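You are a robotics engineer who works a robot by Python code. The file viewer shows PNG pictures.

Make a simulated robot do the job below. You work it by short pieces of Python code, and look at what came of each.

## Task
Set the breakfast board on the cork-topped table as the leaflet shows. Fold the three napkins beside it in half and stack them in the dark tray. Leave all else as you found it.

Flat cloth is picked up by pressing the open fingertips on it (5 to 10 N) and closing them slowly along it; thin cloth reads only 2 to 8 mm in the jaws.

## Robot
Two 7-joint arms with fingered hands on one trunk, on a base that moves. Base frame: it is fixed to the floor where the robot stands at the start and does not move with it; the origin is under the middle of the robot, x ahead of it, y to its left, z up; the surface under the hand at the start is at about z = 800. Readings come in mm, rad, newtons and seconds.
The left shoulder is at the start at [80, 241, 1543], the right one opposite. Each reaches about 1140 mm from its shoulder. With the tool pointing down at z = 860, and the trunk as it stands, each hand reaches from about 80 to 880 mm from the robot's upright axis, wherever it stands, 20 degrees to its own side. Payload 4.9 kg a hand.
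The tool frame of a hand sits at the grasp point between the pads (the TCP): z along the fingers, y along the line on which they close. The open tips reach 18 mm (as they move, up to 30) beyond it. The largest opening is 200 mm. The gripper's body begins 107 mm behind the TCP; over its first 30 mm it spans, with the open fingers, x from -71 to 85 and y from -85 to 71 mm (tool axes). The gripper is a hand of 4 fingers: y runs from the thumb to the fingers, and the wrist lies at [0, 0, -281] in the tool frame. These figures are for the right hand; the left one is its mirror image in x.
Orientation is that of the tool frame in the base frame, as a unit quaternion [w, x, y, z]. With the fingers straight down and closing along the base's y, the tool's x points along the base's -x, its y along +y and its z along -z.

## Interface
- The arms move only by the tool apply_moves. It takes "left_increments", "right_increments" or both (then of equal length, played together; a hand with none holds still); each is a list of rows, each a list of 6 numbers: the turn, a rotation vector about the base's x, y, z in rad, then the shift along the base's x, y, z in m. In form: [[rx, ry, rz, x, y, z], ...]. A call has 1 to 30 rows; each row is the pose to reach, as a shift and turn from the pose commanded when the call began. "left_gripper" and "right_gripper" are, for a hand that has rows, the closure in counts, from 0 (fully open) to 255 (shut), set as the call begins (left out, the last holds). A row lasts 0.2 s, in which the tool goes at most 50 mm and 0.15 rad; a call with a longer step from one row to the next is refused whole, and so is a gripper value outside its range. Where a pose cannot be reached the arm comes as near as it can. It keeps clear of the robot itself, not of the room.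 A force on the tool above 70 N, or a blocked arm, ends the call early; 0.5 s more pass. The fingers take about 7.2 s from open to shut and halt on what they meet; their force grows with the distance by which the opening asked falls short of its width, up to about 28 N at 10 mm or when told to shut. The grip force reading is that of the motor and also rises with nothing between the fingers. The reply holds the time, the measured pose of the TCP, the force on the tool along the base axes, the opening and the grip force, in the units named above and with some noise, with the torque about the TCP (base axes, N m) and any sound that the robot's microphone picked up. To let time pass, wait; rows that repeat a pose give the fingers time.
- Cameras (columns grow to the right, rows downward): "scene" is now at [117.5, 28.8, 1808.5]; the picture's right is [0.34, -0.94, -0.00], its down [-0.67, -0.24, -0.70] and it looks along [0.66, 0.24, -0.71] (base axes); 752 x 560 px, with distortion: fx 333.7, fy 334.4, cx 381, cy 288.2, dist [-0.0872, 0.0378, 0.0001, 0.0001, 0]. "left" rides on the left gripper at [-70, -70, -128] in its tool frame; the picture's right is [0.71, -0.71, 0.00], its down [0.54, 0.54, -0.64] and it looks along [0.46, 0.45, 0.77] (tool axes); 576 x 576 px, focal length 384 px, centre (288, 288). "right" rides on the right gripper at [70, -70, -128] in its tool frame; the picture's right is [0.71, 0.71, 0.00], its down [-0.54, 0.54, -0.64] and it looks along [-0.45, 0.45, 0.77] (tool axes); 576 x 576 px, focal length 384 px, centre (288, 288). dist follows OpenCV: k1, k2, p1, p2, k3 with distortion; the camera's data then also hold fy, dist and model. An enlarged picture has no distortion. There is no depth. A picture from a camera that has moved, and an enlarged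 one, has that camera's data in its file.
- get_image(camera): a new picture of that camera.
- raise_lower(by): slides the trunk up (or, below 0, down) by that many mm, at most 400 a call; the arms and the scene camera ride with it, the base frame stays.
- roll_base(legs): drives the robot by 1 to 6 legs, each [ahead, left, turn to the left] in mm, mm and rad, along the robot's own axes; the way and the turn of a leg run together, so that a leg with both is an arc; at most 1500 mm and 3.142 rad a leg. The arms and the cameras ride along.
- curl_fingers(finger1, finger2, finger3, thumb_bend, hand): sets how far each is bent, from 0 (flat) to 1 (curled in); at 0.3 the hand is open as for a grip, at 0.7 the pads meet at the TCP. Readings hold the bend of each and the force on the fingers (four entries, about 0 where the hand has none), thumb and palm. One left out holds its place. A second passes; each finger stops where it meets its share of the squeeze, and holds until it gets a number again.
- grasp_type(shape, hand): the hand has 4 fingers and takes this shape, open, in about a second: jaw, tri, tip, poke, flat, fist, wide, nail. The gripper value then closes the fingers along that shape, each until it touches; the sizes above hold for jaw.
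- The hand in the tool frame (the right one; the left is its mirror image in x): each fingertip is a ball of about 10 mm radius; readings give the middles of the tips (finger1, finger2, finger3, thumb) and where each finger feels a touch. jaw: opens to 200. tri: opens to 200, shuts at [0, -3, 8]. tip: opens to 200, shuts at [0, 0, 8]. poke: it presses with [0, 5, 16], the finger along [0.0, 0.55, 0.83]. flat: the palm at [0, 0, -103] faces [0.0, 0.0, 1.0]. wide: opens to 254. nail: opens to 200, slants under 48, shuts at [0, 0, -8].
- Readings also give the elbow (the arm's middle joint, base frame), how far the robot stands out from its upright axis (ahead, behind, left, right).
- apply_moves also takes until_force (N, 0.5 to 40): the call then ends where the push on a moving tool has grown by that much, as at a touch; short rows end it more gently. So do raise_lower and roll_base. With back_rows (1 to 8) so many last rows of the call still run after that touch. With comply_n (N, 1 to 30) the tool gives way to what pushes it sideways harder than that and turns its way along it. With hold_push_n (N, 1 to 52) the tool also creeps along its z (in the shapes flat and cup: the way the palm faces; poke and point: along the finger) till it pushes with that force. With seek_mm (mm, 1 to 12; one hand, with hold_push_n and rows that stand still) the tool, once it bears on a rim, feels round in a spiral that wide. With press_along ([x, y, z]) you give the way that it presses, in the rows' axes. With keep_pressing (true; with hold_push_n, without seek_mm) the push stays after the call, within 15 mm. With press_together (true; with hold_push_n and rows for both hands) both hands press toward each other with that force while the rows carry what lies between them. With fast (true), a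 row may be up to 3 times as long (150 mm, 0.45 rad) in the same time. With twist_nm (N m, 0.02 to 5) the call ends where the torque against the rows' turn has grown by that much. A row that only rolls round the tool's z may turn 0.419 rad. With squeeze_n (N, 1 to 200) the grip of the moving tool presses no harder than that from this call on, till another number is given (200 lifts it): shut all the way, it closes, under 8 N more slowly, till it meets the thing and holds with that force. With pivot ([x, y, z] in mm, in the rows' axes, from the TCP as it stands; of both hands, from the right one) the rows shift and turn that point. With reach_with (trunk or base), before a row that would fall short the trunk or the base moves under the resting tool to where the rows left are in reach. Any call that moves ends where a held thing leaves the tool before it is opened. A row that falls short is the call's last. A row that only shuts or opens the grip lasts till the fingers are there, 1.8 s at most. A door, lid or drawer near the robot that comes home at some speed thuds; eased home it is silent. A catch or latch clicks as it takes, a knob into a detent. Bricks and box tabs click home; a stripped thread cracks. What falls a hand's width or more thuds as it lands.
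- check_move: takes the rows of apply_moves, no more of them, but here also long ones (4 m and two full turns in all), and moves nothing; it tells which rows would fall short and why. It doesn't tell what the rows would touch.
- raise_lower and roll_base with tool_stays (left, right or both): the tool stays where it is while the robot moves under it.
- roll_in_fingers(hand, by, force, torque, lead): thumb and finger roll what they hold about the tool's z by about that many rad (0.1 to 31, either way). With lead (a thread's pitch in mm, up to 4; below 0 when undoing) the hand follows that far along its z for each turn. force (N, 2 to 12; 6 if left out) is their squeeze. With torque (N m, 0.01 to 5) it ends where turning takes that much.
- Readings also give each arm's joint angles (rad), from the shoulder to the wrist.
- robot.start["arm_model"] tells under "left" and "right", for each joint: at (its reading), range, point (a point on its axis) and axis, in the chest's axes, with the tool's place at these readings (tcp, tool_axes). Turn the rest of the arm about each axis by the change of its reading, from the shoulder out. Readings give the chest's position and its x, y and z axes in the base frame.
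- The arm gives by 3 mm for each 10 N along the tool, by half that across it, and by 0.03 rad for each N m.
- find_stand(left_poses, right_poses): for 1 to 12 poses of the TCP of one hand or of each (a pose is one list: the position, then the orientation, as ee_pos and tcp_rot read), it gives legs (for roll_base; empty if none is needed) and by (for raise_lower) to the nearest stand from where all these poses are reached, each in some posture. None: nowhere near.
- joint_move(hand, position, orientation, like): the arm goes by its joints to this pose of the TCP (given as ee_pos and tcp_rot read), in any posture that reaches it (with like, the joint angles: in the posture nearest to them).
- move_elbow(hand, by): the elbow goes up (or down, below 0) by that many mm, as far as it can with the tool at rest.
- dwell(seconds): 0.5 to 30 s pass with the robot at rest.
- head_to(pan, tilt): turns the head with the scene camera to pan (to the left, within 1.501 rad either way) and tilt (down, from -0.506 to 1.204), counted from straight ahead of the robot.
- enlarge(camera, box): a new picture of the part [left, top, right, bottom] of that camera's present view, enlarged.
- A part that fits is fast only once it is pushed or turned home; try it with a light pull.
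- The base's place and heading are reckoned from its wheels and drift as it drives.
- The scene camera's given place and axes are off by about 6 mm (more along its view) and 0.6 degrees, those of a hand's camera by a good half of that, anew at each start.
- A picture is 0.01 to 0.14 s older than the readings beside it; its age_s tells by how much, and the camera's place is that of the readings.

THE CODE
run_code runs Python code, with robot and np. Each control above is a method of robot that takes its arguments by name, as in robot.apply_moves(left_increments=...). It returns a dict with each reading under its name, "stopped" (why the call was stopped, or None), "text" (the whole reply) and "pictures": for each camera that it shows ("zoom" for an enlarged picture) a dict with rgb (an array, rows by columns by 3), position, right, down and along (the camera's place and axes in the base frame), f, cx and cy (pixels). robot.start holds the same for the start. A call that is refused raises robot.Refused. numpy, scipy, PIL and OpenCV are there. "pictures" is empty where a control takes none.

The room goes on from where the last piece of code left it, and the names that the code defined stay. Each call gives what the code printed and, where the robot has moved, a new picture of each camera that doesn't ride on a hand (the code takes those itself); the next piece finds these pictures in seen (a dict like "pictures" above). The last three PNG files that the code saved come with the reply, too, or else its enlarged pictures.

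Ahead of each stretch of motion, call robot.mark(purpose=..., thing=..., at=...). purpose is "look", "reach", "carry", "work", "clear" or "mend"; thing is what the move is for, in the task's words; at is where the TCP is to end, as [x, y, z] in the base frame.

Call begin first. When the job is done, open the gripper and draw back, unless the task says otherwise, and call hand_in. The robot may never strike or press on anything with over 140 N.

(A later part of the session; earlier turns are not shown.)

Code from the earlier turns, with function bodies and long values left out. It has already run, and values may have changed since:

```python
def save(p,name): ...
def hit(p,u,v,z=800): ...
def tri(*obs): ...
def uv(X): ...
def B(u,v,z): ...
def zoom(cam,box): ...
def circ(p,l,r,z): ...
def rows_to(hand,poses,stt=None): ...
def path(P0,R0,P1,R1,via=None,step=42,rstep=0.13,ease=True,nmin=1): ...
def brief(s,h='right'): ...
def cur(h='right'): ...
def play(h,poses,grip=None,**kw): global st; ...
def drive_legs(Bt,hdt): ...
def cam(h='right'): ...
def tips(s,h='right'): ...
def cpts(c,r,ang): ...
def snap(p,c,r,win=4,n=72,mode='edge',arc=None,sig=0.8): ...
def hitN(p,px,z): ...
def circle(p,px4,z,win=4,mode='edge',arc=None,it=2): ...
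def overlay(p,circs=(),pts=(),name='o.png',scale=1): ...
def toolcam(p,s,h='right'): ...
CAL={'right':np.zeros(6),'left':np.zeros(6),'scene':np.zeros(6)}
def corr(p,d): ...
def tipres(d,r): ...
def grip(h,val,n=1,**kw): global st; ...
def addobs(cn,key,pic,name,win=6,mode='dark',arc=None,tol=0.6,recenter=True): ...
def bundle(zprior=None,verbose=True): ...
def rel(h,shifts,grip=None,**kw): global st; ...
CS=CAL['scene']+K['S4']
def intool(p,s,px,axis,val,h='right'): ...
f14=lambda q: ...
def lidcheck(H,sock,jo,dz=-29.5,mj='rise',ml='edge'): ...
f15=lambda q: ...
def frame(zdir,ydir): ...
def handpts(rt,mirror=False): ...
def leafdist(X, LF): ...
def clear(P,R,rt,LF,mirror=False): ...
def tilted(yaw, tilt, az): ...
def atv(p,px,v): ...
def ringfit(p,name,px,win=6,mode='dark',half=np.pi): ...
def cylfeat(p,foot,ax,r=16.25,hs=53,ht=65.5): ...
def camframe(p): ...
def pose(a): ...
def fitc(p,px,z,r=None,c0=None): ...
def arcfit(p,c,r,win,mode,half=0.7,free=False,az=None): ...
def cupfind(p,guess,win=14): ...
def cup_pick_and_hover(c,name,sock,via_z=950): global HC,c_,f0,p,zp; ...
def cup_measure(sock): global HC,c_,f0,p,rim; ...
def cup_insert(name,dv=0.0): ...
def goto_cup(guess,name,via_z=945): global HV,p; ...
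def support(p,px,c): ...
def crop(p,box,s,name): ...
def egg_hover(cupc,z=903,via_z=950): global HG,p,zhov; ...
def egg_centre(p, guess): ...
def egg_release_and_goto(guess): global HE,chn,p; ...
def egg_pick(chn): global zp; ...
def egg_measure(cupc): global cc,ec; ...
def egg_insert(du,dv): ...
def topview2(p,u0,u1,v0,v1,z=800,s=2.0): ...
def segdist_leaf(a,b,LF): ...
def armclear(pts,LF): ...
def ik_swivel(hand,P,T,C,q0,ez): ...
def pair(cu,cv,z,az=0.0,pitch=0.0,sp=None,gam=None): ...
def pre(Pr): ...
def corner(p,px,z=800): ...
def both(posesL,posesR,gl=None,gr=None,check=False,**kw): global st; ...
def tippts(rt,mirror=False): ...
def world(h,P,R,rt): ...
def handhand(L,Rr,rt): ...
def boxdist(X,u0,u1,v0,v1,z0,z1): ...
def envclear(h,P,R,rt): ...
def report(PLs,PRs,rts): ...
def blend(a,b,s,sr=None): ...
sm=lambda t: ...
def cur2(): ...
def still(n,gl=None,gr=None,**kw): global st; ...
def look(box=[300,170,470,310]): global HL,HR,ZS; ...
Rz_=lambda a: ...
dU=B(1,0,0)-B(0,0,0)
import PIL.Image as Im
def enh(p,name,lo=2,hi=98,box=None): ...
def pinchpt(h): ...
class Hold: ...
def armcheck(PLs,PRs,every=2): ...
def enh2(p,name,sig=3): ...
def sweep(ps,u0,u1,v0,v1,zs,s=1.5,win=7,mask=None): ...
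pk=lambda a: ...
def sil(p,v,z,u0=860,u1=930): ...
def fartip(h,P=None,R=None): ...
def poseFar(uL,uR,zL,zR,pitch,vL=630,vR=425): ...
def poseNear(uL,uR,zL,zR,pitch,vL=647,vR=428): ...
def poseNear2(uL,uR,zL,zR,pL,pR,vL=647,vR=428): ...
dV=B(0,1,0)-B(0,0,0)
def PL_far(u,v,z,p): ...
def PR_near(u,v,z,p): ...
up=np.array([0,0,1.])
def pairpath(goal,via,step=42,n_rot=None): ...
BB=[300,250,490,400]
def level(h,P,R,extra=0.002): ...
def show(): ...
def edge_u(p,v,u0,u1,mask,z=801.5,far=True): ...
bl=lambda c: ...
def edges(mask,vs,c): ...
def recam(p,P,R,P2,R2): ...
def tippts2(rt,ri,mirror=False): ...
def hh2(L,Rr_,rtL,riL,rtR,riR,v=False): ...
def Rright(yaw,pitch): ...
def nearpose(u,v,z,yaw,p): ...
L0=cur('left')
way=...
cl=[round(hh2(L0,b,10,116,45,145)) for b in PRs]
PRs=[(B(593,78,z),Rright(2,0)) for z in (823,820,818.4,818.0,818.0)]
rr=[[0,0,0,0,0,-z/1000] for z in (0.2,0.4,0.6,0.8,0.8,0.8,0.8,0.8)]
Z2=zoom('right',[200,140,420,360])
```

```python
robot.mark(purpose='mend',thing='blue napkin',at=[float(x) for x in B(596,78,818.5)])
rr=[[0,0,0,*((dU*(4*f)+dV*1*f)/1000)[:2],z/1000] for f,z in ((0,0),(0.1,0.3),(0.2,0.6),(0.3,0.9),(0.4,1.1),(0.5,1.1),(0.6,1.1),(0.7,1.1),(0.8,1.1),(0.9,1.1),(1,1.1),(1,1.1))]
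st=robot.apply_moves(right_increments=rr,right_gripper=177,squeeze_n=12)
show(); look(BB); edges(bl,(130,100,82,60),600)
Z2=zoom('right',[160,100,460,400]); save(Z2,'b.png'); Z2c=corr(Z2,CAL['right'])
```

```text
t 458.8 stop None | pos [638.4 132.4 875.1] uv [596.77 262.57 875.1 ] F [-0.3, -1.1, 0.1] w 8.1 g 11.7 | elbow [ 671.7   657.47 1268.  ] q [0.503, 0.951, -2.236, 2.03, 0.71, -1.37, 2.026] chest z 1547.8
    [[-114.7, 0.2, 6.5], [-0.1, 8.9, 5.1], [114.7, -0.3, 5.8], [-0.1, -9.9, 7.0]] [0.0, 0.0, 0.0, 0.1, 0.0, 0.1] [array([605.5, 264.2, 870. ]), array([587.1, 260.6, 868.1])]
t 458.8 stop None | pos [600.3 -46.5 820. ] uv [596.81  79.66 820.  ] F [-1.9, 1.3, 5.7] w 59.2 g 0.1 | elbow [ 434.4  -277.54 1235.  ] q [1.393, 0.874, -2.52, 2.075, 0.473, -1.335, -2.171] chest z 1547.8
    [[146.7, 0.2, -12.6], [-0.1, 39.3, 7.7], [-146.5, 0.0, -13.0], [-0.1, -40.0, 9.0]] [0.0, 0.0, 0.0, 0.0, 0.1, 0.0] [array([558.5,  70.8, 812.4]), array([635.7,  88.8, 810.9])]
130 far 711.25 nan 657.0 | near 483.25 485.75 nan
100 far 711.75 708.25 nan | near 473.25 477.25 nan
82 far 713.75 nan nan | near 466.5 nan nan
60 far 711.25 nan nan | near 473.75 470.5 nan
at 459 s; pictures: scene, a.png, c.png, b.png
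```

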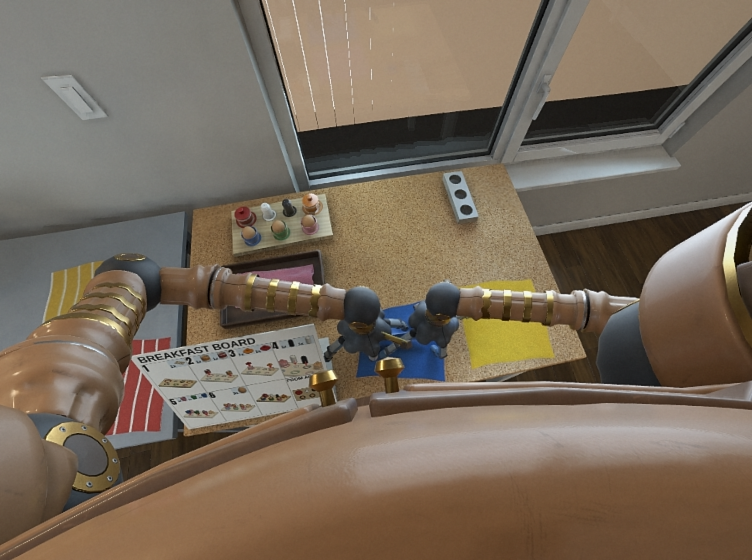

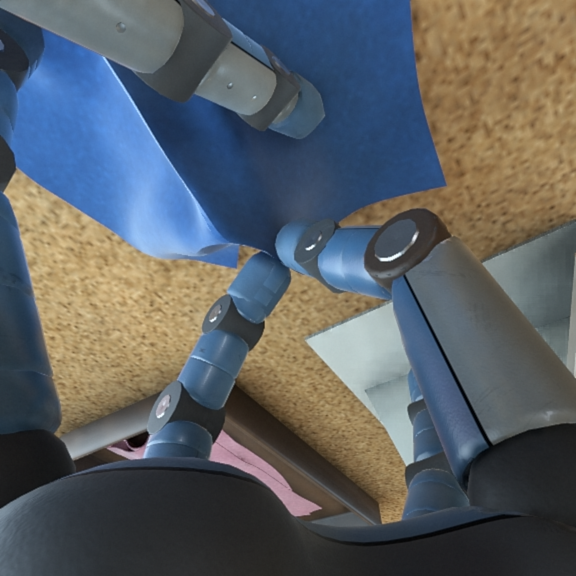

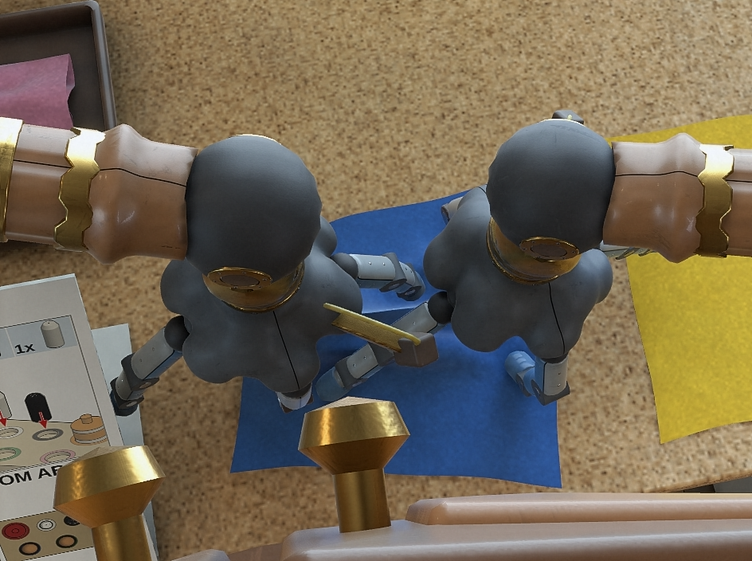

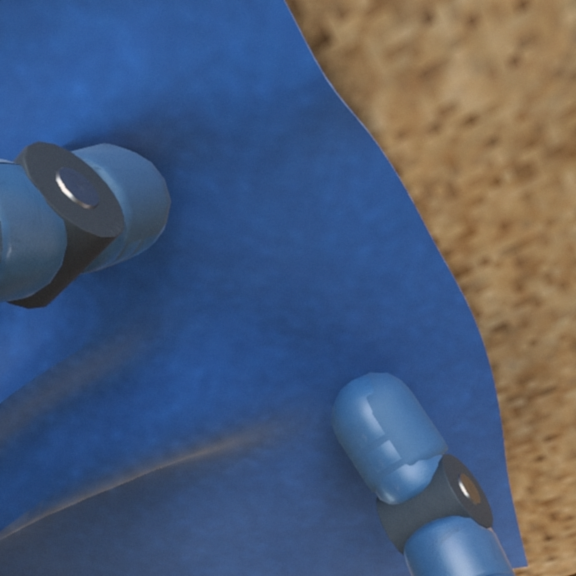

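```python
L0=cur('left')
for y in (-5,-3,0): print(y,hh2(L0,(B(589,70,819),Rright(y,0)),10,116,20,145,True),hh2((B(597,262.5,823),L0[1]),(B(589,70,819),Rright(y,0)),10,116,10,116,True))
way=[(597,80,823,2,0),(596.5,79,828,2,0),(595,77,831,1,0),(593,75,832,0,0),(591,73,832,-1,0),(590,71,831,-2,0),(589,70,830,-2,0),(589,70,828,-2,0),(589,70,826,-2,0)]
PRs=[(B(u,v,z),Rright(y,p)) for u,v,z,y,p in way]
cl=[round(hh2(L0,b,10,116,35,145)) for b in PRs]; print(cl)
txt=robot.check_move(right_increments=[[float(x) for x in r] for r in rows_to('right',PRs+[(B(589,70,815),Rright(-2,0))])])['text']; print(txt[:200])
if min(cl)>2 and txt.startswith('every'):
    robot.mark(purpose='reach',thing='blue napkin',at=[float(x) for x in B(589,70,819)])
    play('right',PRs,grip=228)
    show(); look(BB); edges(bl,(100,82,70,60,50),598)
    Z2=zoom('right',[160,100,460,400]); save(Z2,'b.png'); Z2c=corr(Z2,CAL['right'])
```

```text
-5 (np.float64(9.8), array([-105.,    0.,  -30.]), array([-81.,   0., -83.])) (np.float64(8.8), array([-96.,   0., -48.]), array([-93.,   0., -54.]))
-3 (np.float64(12.6), array([-105.,    0.,  -30.]), array([-81.,   0., -83.])) (np.float64(12.0), array([-96.,   0., -48.]), array([-93.,   0., -54.]))
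0 (np.float64(16.8), array([-105.,    0.,  -30.]), array([-81.,   0., -83.])) (np.float64(16.8), array([-93.,   0., -54.]), array([-90.,   0., -60.]))
[10, 10, 11, 12, 13, 13, 14, 14, 14]
every row is in reach
right fingertips at the last pose, as now bent (base frame): [[584.0, -201.0, 826.0], [551.0, -53.0, 805.0], [597.0, 91.0, 826.0], [631.0, -57.0, 805.0]]
t 461.1 stop None | pos [591.  -55.2 824.1] uv [589.52  69.21 824.1 ] F [0.0, 1.4, 0.6] w 19.6 g 0.0 | elbow [ 419.02 -286.95 1240.  ] q [1.442, 0.892, -2.545, 2.1, 0.463, -1.323, -2.126] chest z 1547.5
t 461.1 stop None | pos [638.5 132.3 875.2] uv [596.89 262.5  875.2 ] F [-0.4, -1.2, 0.1] w 8.1 g 12.1 | elbow [ 671.7   657.47 1267.  ] q [0.503, 0.953, -2.236, 2.032, 0.71, -1.372, 2.026] chest z 1547.5
    [[-114.7, 0.2, 6.5], [-0.1, 8.9, 5.1], [114.7, -0.3, 5.8], [-0.1, -9.9, 7.0]] [0.0, 0.1, 0.0, 0.0, 0.0, 0.1] [array([605.6, 264.1, 870.1]), array([587.2, 260.5, 868.2])]
t 461.1 stop None | pos [591.  -55.2 824.1] uv [589.52  69.21 824.1 ] F [0.0, 1.4, 0.6] w 19.6 g 0.0 | elbow [ 419.02 -286.95 1240.  ] q [1.442, 0.892, -2.545, 2.1, 0.463, -1.323, -2.126] chest z 1547.5
    [[146.7, 0.2, -12.6], [0.0, 19.3, 8.1], [-143.2, 0.3, -12.3], [-0.2, -19.9, 7.8]] [0.0, 0.0, 0.0, 0.1, 0.0, 0.0] [array([570.5,  66.1, 815.9]), array([609.2,  72.7, 816.4])]
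100 far 711.75 708.25 nan | near 473.5 nan nan
82 far 713.75 nan nan | near 466.75 nan nan
70 far 715.0 nan nan | near 462.75 467.5 nan
60 far 716.75 nan nan | near 474.5 467.25 nan
50 far 712.0 nan nan | near 521.75 516.75 nan
at 461 s; pictures: scene, a.png, c.png, b.png
```

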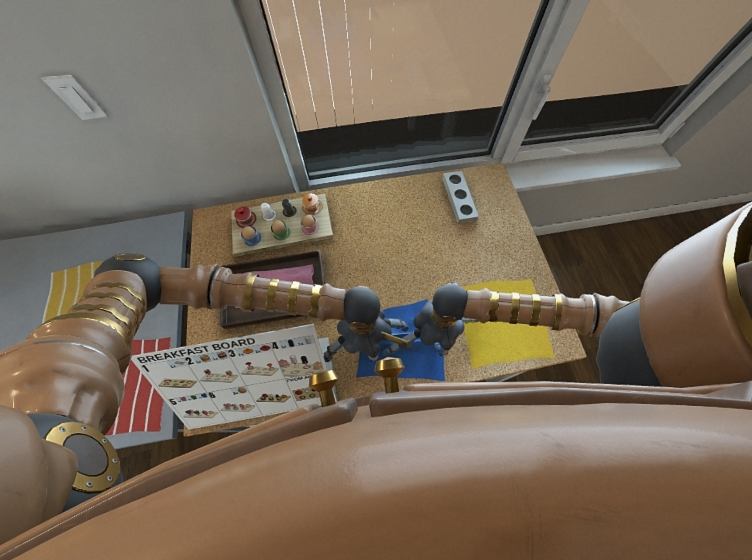

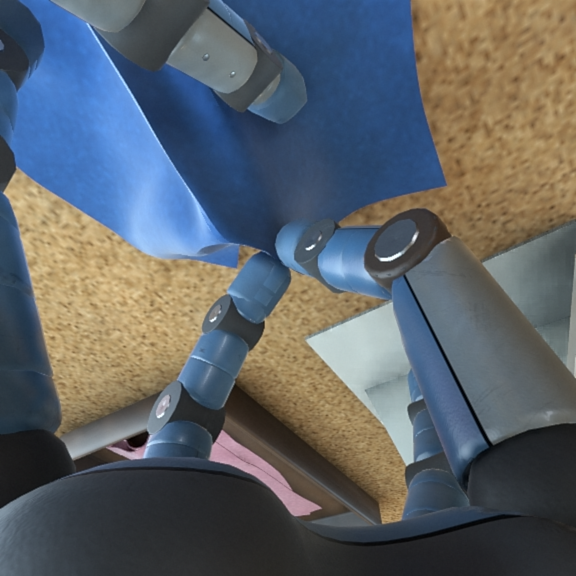

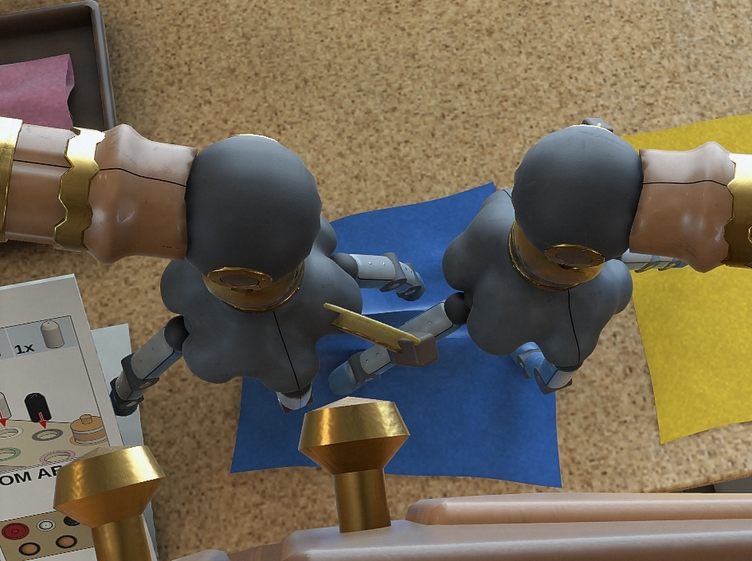

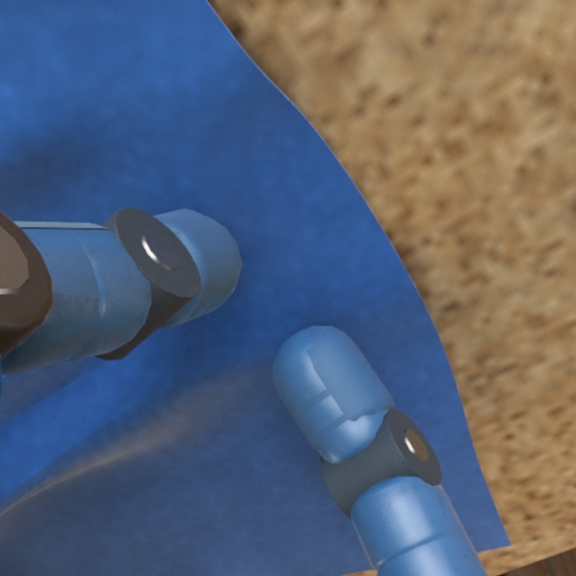

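```python
PRs=[(B(589,70,z),Rright(-2,0.004)) for z in (824,822.5,820,818,816.8,816.8)]
play('right',PRs,grip=222); show()
robot.mark(purpose='work',thing='blue napkin',at=[float(x) for x in B(589,70,818)])
if 5<st['right_wrist_force'][2]<25:
    rr=[[0,0,0,0,0,-z/1000] for z in (0.5,1,1,1,1,1,1,1,1,1)]
    st=robot.apply_moves(right_increments=rr,right_gripper=255,squeeze_n=12)
    show()
look(BB); edges(bl,(100,82,70,60,50),598)
Z2=zoom('right',[200,140,420,360]); save(Z2,'b.png'); Z2c=corr(Z2,CAL['right'])
```

```text
t 462.4 stop None | pos [591.  -54.2 819.5] uv [589.31  70.19 819.5 ] F [0.0, 0.9, 9.4] w 26.6 g 0.1 | elbow [ 422.5  -284.07 1239.  ] q [1.431, 0.887, -2.541, 2.086, 0.468, -1.323, -2.124] chest z 1547.6
t 462.4 stop None | pos [638.4 132.5 875.1] uv [596.75 262.67 875.1 ] F [-0.3, -1.3, 0.1] w 8.1 g 12.0 | elbow [ 671.7   657.47 1267.  ] q [0.503, 0.951, -2.236, 2.03, 0.71, -1.37, 2.026] chest z 1547.6
    [[-114.7, 0.2, 6.5], [-0.1, 8.9, 5.1], [114.7, -0.3, 5.8], [-0.1, -9.9, 7.0]] [0.0, 0.0, 0.0, 0.0, 0.0, 0.0] [array([605.5, 264.3, 870. ]), array([587. , 260.6, 868.1])]
t 462.4 stop None | pos [591.  -54.2 819.5] uv [589.31  70.19 819.5 ] F [0.0, 0.9, 9.4] w 26.6 g 0.1 | elbow [ 422.5  -284.07 1239.  ] q [1.431, 0.887, -2.541, 2.086, 0.468, -1.323, -2.124] chest z 1547.6
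    [[146.7, 0.2, -12.6], [0.0, 23.2, 7.8], [-146.1, 0.2, -13.0], [-0.9, -22.1, 7.4]] [0.1, 0.0, 0.0, 0.0, 0.0, 0.1] [array([566.4,  66.3, 811.8]), array([610.9,  74.8, 812. ])]
t 465.0 stop None | pos [638.5 132.3 875.2] uv [596.89 262.5  875.2 ] F [-0.7, -1.3, 0.4] w 8.1 g 11.9 | elbow [ 671.7   657.47 1267.  ] q [0.503, 0.951, -2.236, 2.032, 0.71, -1.372, 2.026] chest z 1547.5
    [[-114.7, 0.2, 6.5], [-0.1, 8.9, 5.1], [114.7, -0.3, 5.8], [-0.1, -9.9, 7.0]] [0.0, 0.1, 0.1, 0.0, 0.1, 0.1] [array([605.6, 264.1, 870.1]), array([587.2, 260.5, 868.2])]
t 465.0 stop None | pos [590.6 -54.  816.6] uv [588.88  70.3  816.6 ] F [-1.0, 1.8, 2.5] w 14.4 g 12.2 | elbow [ 423.29 -282.98 1237.  ] q [1.428, 0.883, -2.541, 2.077, 0.471, -1.321, -2.126] chest z 1547.5
    [[115.6, -0.8, 6.2], [0.0, 7.7, 2.2], [-116.4, -0.2, 6.9], [0.4, -10.2, 4.1]] [0.0, 0.1, 0.0, 0.0, 0.0, 0.1] [array([581.3,  69. , 814.5]), array([599. ,  71.6, 812.4])]
100 far 708.0 nan nan | near 482.75 nan nan
82 far 709.0 705.5 nan | near 479.0 459.5 nan
70 far 710.25 nan nan | near 475.75 479.5 nan
60 far 711.0 nan nan | near 474.5 477.0 nan
50 far 712.75 nan nan | near nan nan nan
at 465 s; pictures: scene, a.png, c.png, b.png
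```

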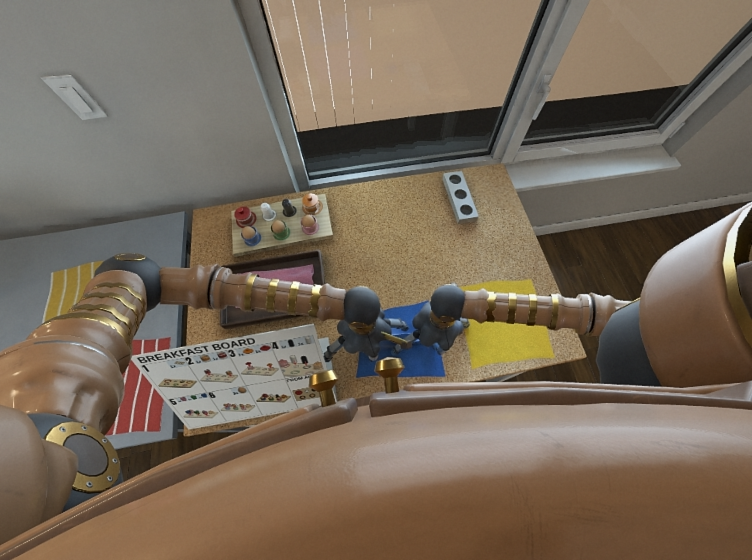

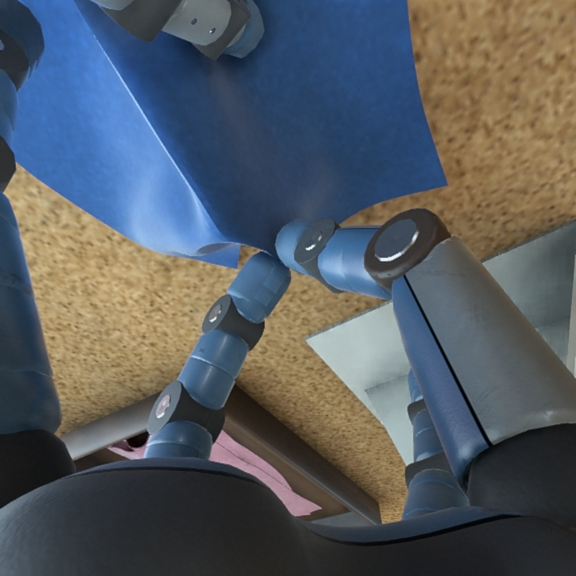

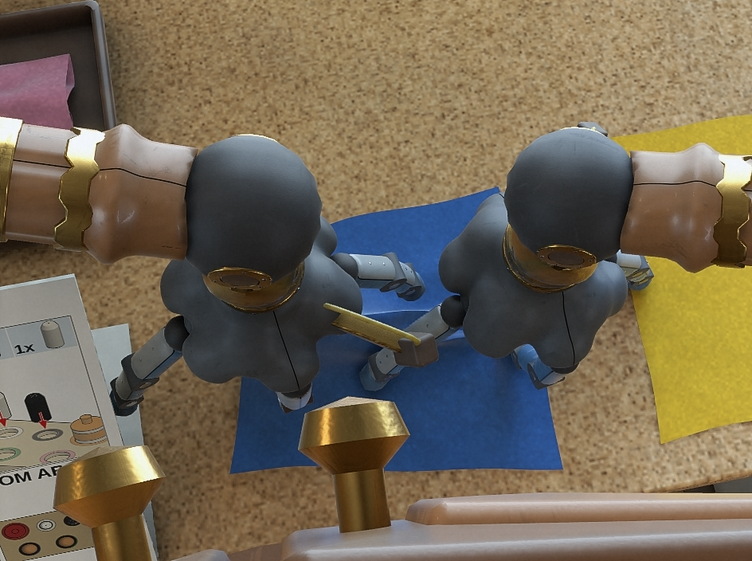

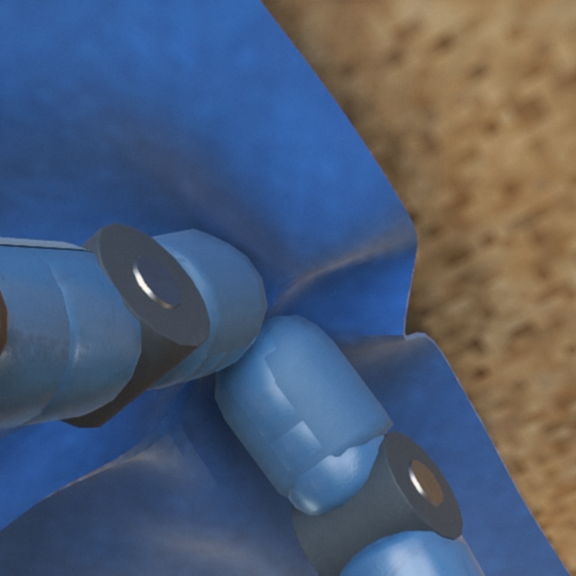

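```python
R0=cur('right')
play('right',[(R0[0]+up*d,R0[1]) for d in (2,5,10,17,24,30,32)])
show(); look(BB); edges(bl,(100,82,70,60,50),598)
Z2=zoom('right',[200,140,420,360]); save(Z2,'b.png'); Z2c=corr(Z2,CAL['right'])
```

```text
t 466.7 stop None | pos [590.5 -54.3 848.2] uv [588.85  69.99 848.2 ] F [0.2, 1.4, -0.1] w 14.4 g 12.0 | elbow [ 419.86 -290.87 1245.  ] q [1.442, 0.904, -2.519, 2.155, 0.489, -1.381, -2.124] chest z 1548.0
t 466.7 stop None | pos [638.4 132.4 875.2] uv [596.77 262.57 875.2 ] F [-0.7, -1.2, 0.4] w 8.1 g 11.9 | elbow [ 671.7   657.47 1268.  ] q [0.503, 0.951, -2.238, 2.03, 0.71, -1.37, 2.026] chest z 1548.0
    [[-114.7, 0.2, 6.5], [-0.1, 8.9, 5.1], [114.7, -0.3, 5.8], [-0.1, -9.9, 7.0]] [0.0, 0.1, 0.1, 0.0, 0.0, 0.1] [array([605.5, 264.2, 870.1]), array([587.1, 260.6, 868.2])]
t 466.7 stop None | pos [590.5 -54.3 848.2] uv [588.85  69.99 848.2 ] F [0.2, 1.4, -0.1] w 14.4 g 12.0 | elbow [ 419.86 -290.87 1245.  ] q [1.442, 0.904, -2.519, 2.155, 0.489, -1.381, -2.124] chest z 1548.0
    [[115.6, -0.8, 6.2], [0.0, 7.7, 2.2], [-116.4, -0.2, 6.9], [0.4, -10.2, 4.1]] [0.0, 0.1, 0.1, 0.0, 0.0, 0.1] [array([581.2,  68.7, 846.1]), array([598.9,  71.3, 844. ])]
100 far 706.25 703.0 nan | near 489.0 451.75 nan
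82 far 706.25 703.5 nan | near 488.5 466.0 nan
70 far 707.75 nan nan | near 489.25 490.75 nan
60 far nan nan nan | near 489.5 490.75 nan
50 far nan nan nan | near nan nan nan
at 467 s; pictures: scene, a.png, c.png, b.png
```

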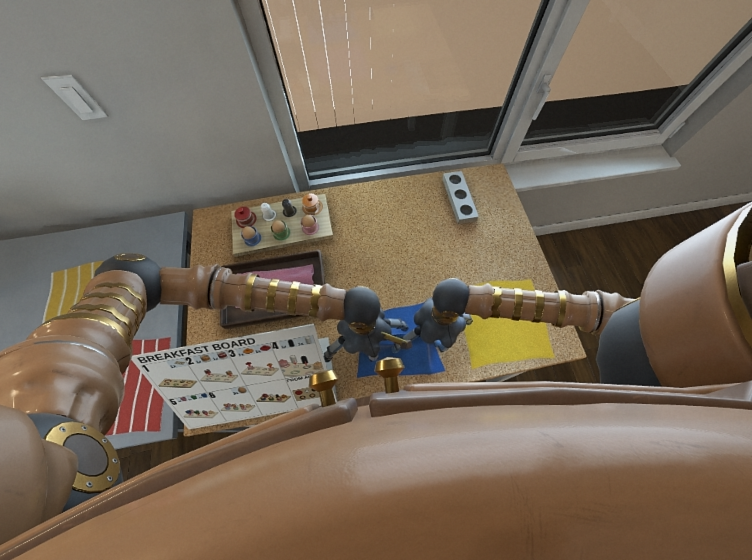

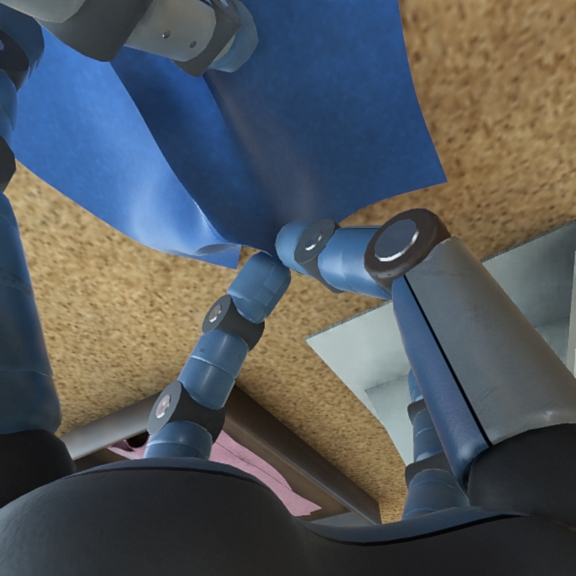

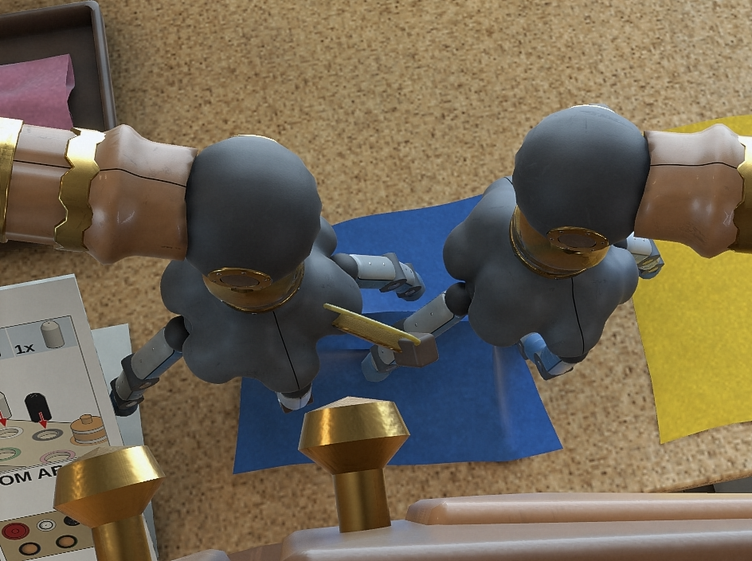

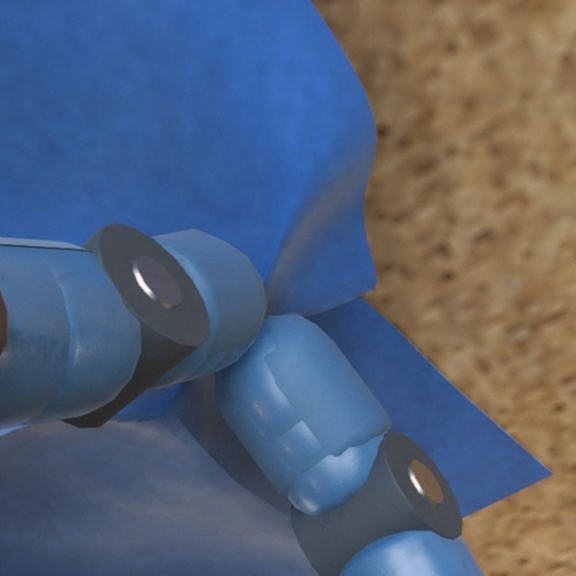

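```python
H=Hold(dzR=0); print(np.degrees(H.az0),H.sp,uv(H.pl),uv(H.pr))
m0=(uv(H.pl)+uv(H.pr))/2; dz0=H.pr[2]-H.pl[2]
way=[(594,166,872,0.25),(596,163,879,0.55),(601,158,891,0.85),(610,150,907,1),(623,143,925,1),(640,138,943,1),(658,136,958,1),(672,136,966,1),(678,136,968,1)]
PLs=[];PRs=[]
for i,(u,v,z,f) in enumerate(way):
    a,b=H.at(u,v,z,az=H.az0+(H.az-H.az0)*f,dzR=dz0*(1-f)); PLs.append(a); PRs.append(b)
print([round(hh2(a,b,10,116,10,116)) for a,b in zip(PLs,PRs)]); print([round(envclear('left',*a,10)['leaf']) for a in PLs])
armcheck(PLs,PRs,2)
txt=both(PLs,PRs,check=True); print(txt[:100])
if txt.startswith('every'):
    robot.mark(purpose='work',thing='blue napkin',at=[float(x) for x in PLs[-1][0]])
    both(PLs,PRs); show(); look([320,230,480,360])
```

```text
-1.8461500315933101 192.45957850847094 [596.29 262.36 869.15] [590.09  70.   845.04]
[14, 13, 13, 13, 13, 13, 13, 13, 13]
[17, 16, 17, 19, 25, 32, 40, 47, 51]
left [(0, 0.0, 65, 1269), (2, 0.0, 82, 1274), (4, 0.0, 115, 1287), (6, 0.0, 150, 1306), (8, 0.0, 164, 1315)] [ 0.44  1.06 -1.97  2.03  0.94 -1.48  1.93]
right [(0, 0.0, 259, 1246), (2, 0.0, 275, 1260), (4, 0.0, 302, 1276), (6, 0.0, 325, 1286), (8, 0.0, 332, 1287)] [ 1.35  1.   -2.16  2.26  0.78 -1.56 -2.22]
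every row is in reach
left fingertips at the last pose, as now bent (base frame): [[714.0, -30.0, 96
t 468.9 stop None | pos [713.4  85.2 973.8] uv [679.97 232.04 973.8 ] F [0.1, -0.5, -0.2] w 8.1 g 12.0 | elbow [ 710.31  644.22 1311.  ] q [0.438, 1.051, -1.969, 2.042, 0.934, -1.492, 1.943] chest z 1547.2
t 468.9 stop None | pos [ 668.9 -101.8  970.8] uv [675.43  39.88 970.8 ] F [-0.3, 1.1, -0.8] w 14.4 g 12.0 | elbow [ 462.72 -314.45 1287.  ] q [1.363, 1.002, -2.169, 2.281, 0.773, -1.564, -2.213] chest z 1547.2
t 468.9 stop None | pos [713.4  85.2 973.8] uv [679.97 232.04 973.8 ] F [0.1, -0.5, -0.2] w 8.1 g 12.0 | elbow [ 710.31  644.22 1311.  ] q [0.438, 1.051, -1.969, 2.042, 0.934, -1.492, 1.943] chest z 1547.2
    [[-114.7, 0.2, 6.5], [-0.1, 8.9, 5.1], [114.7, -0.3, 5.8], [-0.1, -9.9, 7.0]] [0.1, 0.1, 0.0, 0.1, 0.1, 0.1] [array([688.7, 233.8, 968.6]), array([670.3, 229.9, 966.9])]
t 468.9 stop None | pos [ 668.9 -101.8  970.8] uv [675.43  39.88 970.8 ] F [-0.3, 1.1, -0.8] w 14.4 g 12.0 | elbow [ 462.72 -314.45 1287.  ] q [1.363, 1.002, -2.169, 2.281, 0.773, -1.564, -2.213] chest z 1547.2
    [[115.6, -0.8, 6.2], [0.0, 7.7, 2.2], [-116.4, -0.2, 6.9], [0.0, -9.3, 4.7]] [0.0, 0.0, 0.0, 0.1, 0.0, 0.0] [array([667.8,  38.5, 968.7]), array([684.5,  41.5, 966. ])]
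at 470 s; pictures: scene, a.png, b.png, c.png
```

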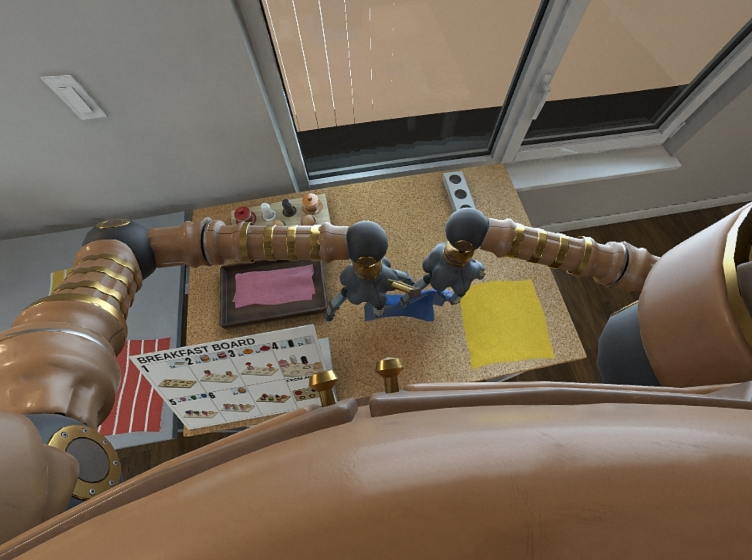

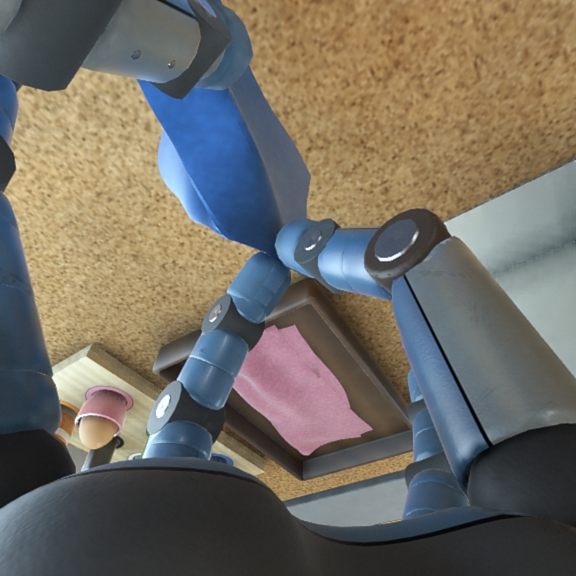

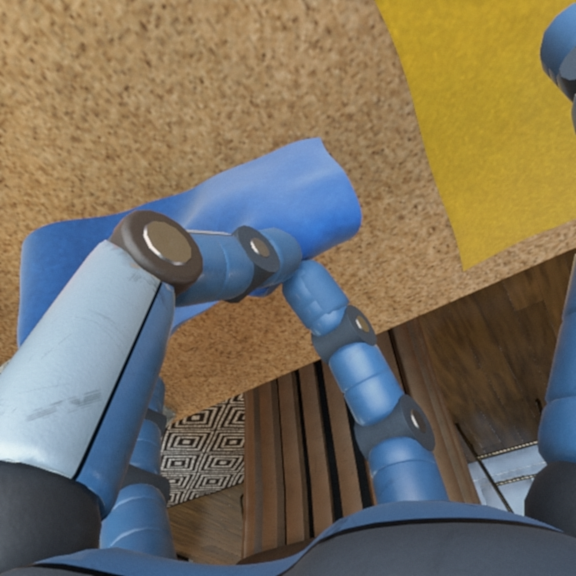

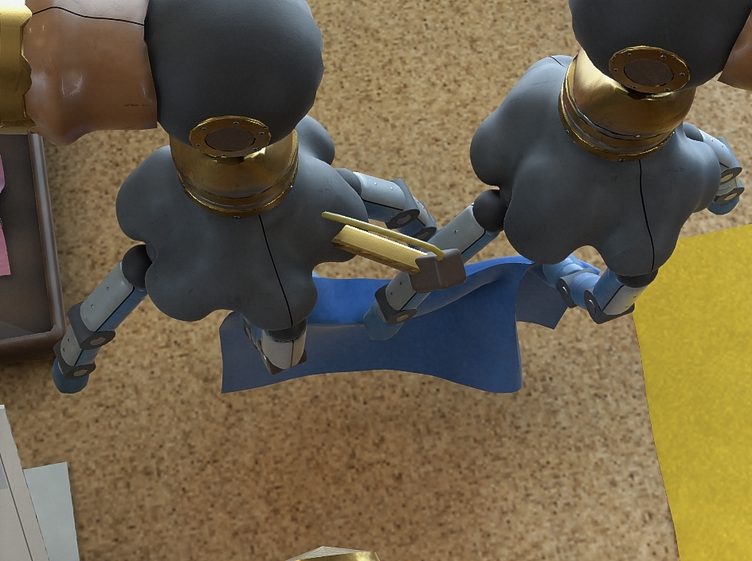

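```python
Z1=zoom('scene',[355,272,460,335]); save(Z1,'a.png')
Z2=zoom('right',[180,100,400,320]); save(Z2,'b.png')
Z3=zoom('left',[130,60,350,280]); save(Z3,'c.png')
```

```text
at 471 s; pictures: a.png, b.png, c.png
```

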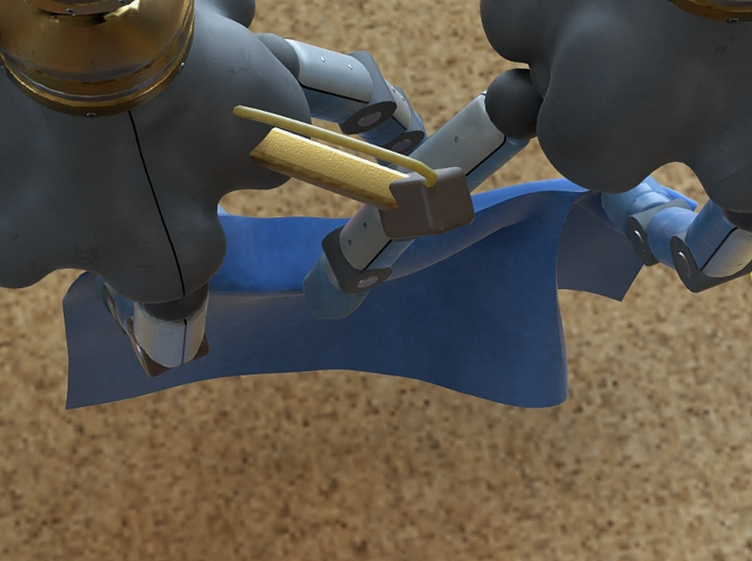

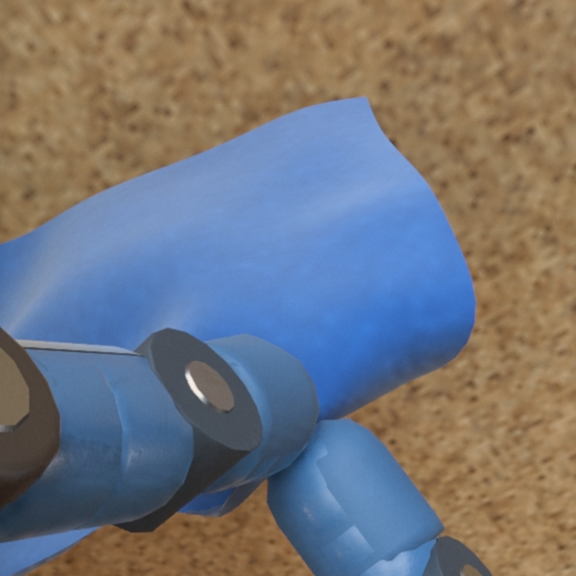

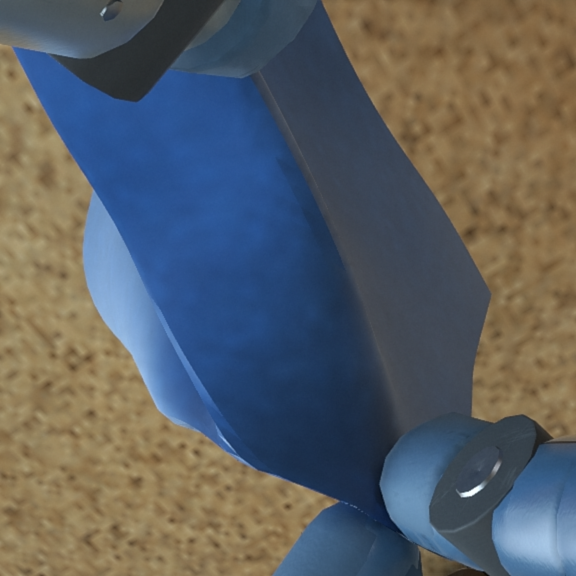

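```python
Zs=corr(Z1,CS); Zr=corr(Z2,CAL['right']); Zl=Z3
for n,o in (('FR',((Zs,622,301),(Zr,367,98))),('NL',((Zs,66,408),(Zl,490,295)))):
    X,e=tri(*o); print(n,uv(X).round(1),e)
for z in (830,840,850,860): print(z,[uv(hit(Zs,*px,z)).round()[:2].tolist() for px in ((66,408),(200,380),(330,370),(450,390),(530,408),(567,398))])
print(uv(pinchpt('left')),uv(pinchpt('right')))
Z6=zoom('right',[0,180,220,400]); save(Z6,'a.png'); Z6c=corr(Z6,CAL['right'])
Z4=zoom('scene',[415,280,460,325]); save(Z4,'b.png')
a=Z4['rgb'].astype(float); g=a[...,2]; l,h=np.percentile(g[bl(a)],[1,90]); Im.fromarray((np.clip((g-l)/(h-l),0,1)*255).astype(np.uint8)).save('c.png')
```

```text
FR [673.5  18.5 833.7] [0.5, 0.5]
NL [671.4 258.1 836. ] [1.5, 1.5]
830 [[675.0, 259.0], [676.0, 201.0], [669.0, 147.0], [651.0, 99.0], [637.0, 68.0], [638.0, 52.0]]
840 [[672.0, 259.0], [673.0, 202.0], [666.0, 148.0], [648.0, 101.0], [634.0, 70.0], [635.0, 54.0]]
850 [[668.0, 259.0], [669.0, 203.0], [663.0, 149.0], [645.0, 103.0], [631.0, 73.0], [632.0, 57.0]]
860 [[665.0, 259.0], [666.0, 203.0], [660.0, 150.0], [642.0, 105.0], [628.0, 75.0], [629.0, 59.0]]
[679.46 231.82 967.75] [676.19  40.03 967.34]
at 471 s; pictures: a.png, b.png, c.png
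```

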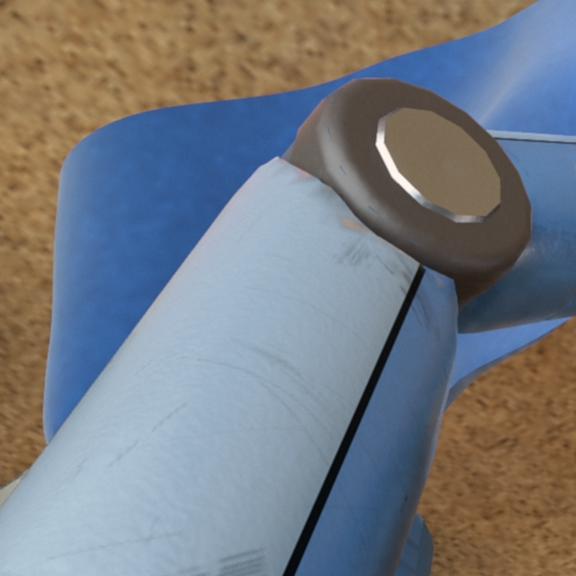

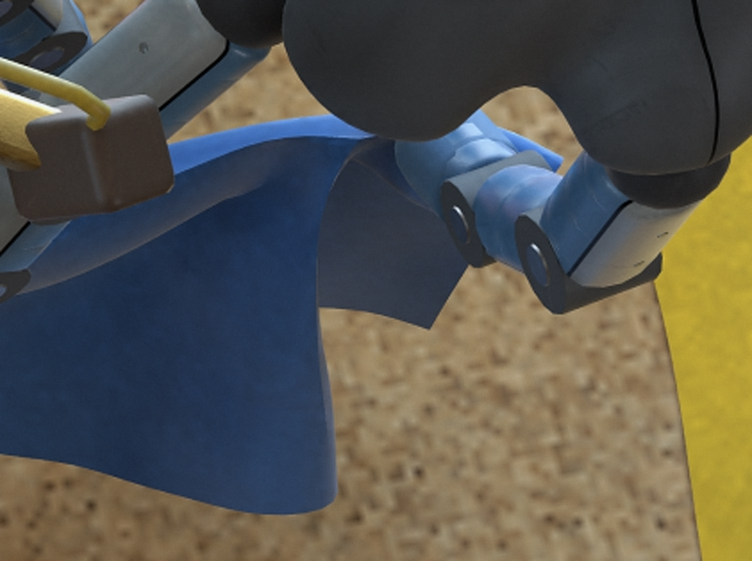

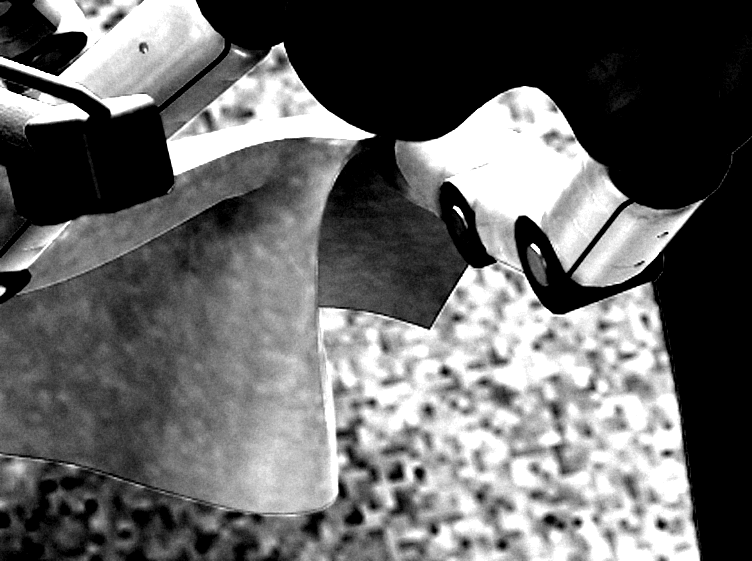

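```python
H=Hold(dzR=0); m0=(uv(H.pl)+uv(H.pr))/2; print(H.sp,np.degrees(H.az0))
pts=path(np.array([m0[0],m0[1],H.pl[2]]),np.eye(3),np.array([776,529,968.]),np.eye(3),via=[[745,160,988],[785,300,988],[778,470,988],[776,529,984]],step=40)
PLs=[];PRs=[]
for i,(p,_) in enumerate(pts):
    f=sm(min(1,(i+1)/8))
    a,b=H.at(*p,az=H.az0+(H.az-H.az0)*f,dsp=(198.5-H.sp)*f); PLs.append(a); PRs.append(b)
print([round(hh2(a,b,10,116,10,116)) for a,b in zip(PLs,PRs)]); lf=[round(min(envclear('left',*a,10).values())) for a in PLs]; print(lf)
armcheck(PLs,PRs,2)
txt=both(PLs,PRs,check=True); print(txt[:100])
if txt.startswith('every') and min(lf)>20:
    robot.mark(purpose='carry',thing='blue napkin',at=[float(x) for x in PLs[-1][0]])
    both(PLs,PRs); show(); look([205,240,345,335])
```

```text
191.8270132426023 -0.9771323977560473
[13, 13, 13, 14, 14, 14, 14, 15, 15, 15, 15, 15, 15, 15]
[57, 70, 91, 105, 94, 92, 97, 98, 98, 96, 95, 94, 93, 93]
left [(0, 0.0, 169, 1317), (2, 0.0, 196, 1340), (4, 0.0, 206, 1360), (6, 0.0, 212, 1381), (8, 0.0, 212, 1403), (10, 0.0, 210, 1426), (12, 0.0, 203, 1441), (13, 0.0, 193, 1434)] [ 1.21  1.36 -2.14  2.01  1.12 -1.17  1.15]
right [(0, 0.0, 333, 1284), (2, 0.0, 327, 1276), (4, 0.0, 289, 1260), (6, 0.0, 252, 1249), (8, 0.0, 221, 1244), (10, 0.0, 203, 1247), (12, 0.0, 188, 1253), (13, 0.0, 179, 1250)] [ 0.16  0.84 -1.53  1.63  0.85 -1.64 -1.88]
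every row is in reach
left fingertips at the last pose, as now bent (base frame): [[892.0, 338.0, 96
t 474.5 stop None | pos [892.8 451.7 974.2] uv [779.02 627.89 974.2 ] F [0.1, -0.3, -0.9] w 8.1 g 11.7 | elbow [ 532.78  911.08 1437.  ] q [1.215, 1.372, -2.149, 2.026, 1.108, -1.164, 1.175] chest z 1547.4
t 474.5 stop None | pos [846.1 259.1 971.9] uv [773.5  429.79 971.9 ] F [0.6, 1.4, -0.5] w 14.4 g 12.4 | elbow [ 682.46   21.74 1243.  ] q [0.166, 0.817, -1.515, 1.653, 0.822, -1.667, -1.887] chest z 1547.4
t 474.5 stop None | pos [892.8 451.7 974.2] uv [779.02 627.89 974.2 ] F [0.1, -0.3, -0.9] w 8.1 g 11.7 | elbow [ 532.78  911.08 1437.  ] q [1.215, 1.372, -2.149, 2.026, 1.108, -1.164, 1.175] chest z 1547.4
    [[-114.7, 0.2, 6.5], [-0.1, 8.9, 5.1], [114.7, -0.3, 5.8], [-0.1, -9.9, 7.0]] [0.0, 0.0, 0.0, 0.0, 0.1, 0.0] [array([787.7, 629.6, 969. ]), array([769.3, 625.7, 967.3])]
t 474.5 stop None | pos [846.1 259.1 971.9] uv [773.5  429.79 971.9 ] F [0.6, 1.4, -0.5] w 14.4 g 12.4 | elbow [ 682.46   21.74 1243.  ] q [0.166, 0.817, -1.515, 1.653, 0.822, -1.667, -1.887] chest z 1547.4
    [[115.6, -0.8, 6.2], [0.0, 7.7, 2.2], [-116.4, -0.2, 6.9], [-0.2, -10.1, 4.3]] [0.1, 0.0, 0.0, 0.1, 0.0, 0.0] [array([765.9, 428.4, 969.8]), array([783.4, 431.8, 967.5])]
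at 475 s; pictures: scene, a.png, b.png, c.png
```

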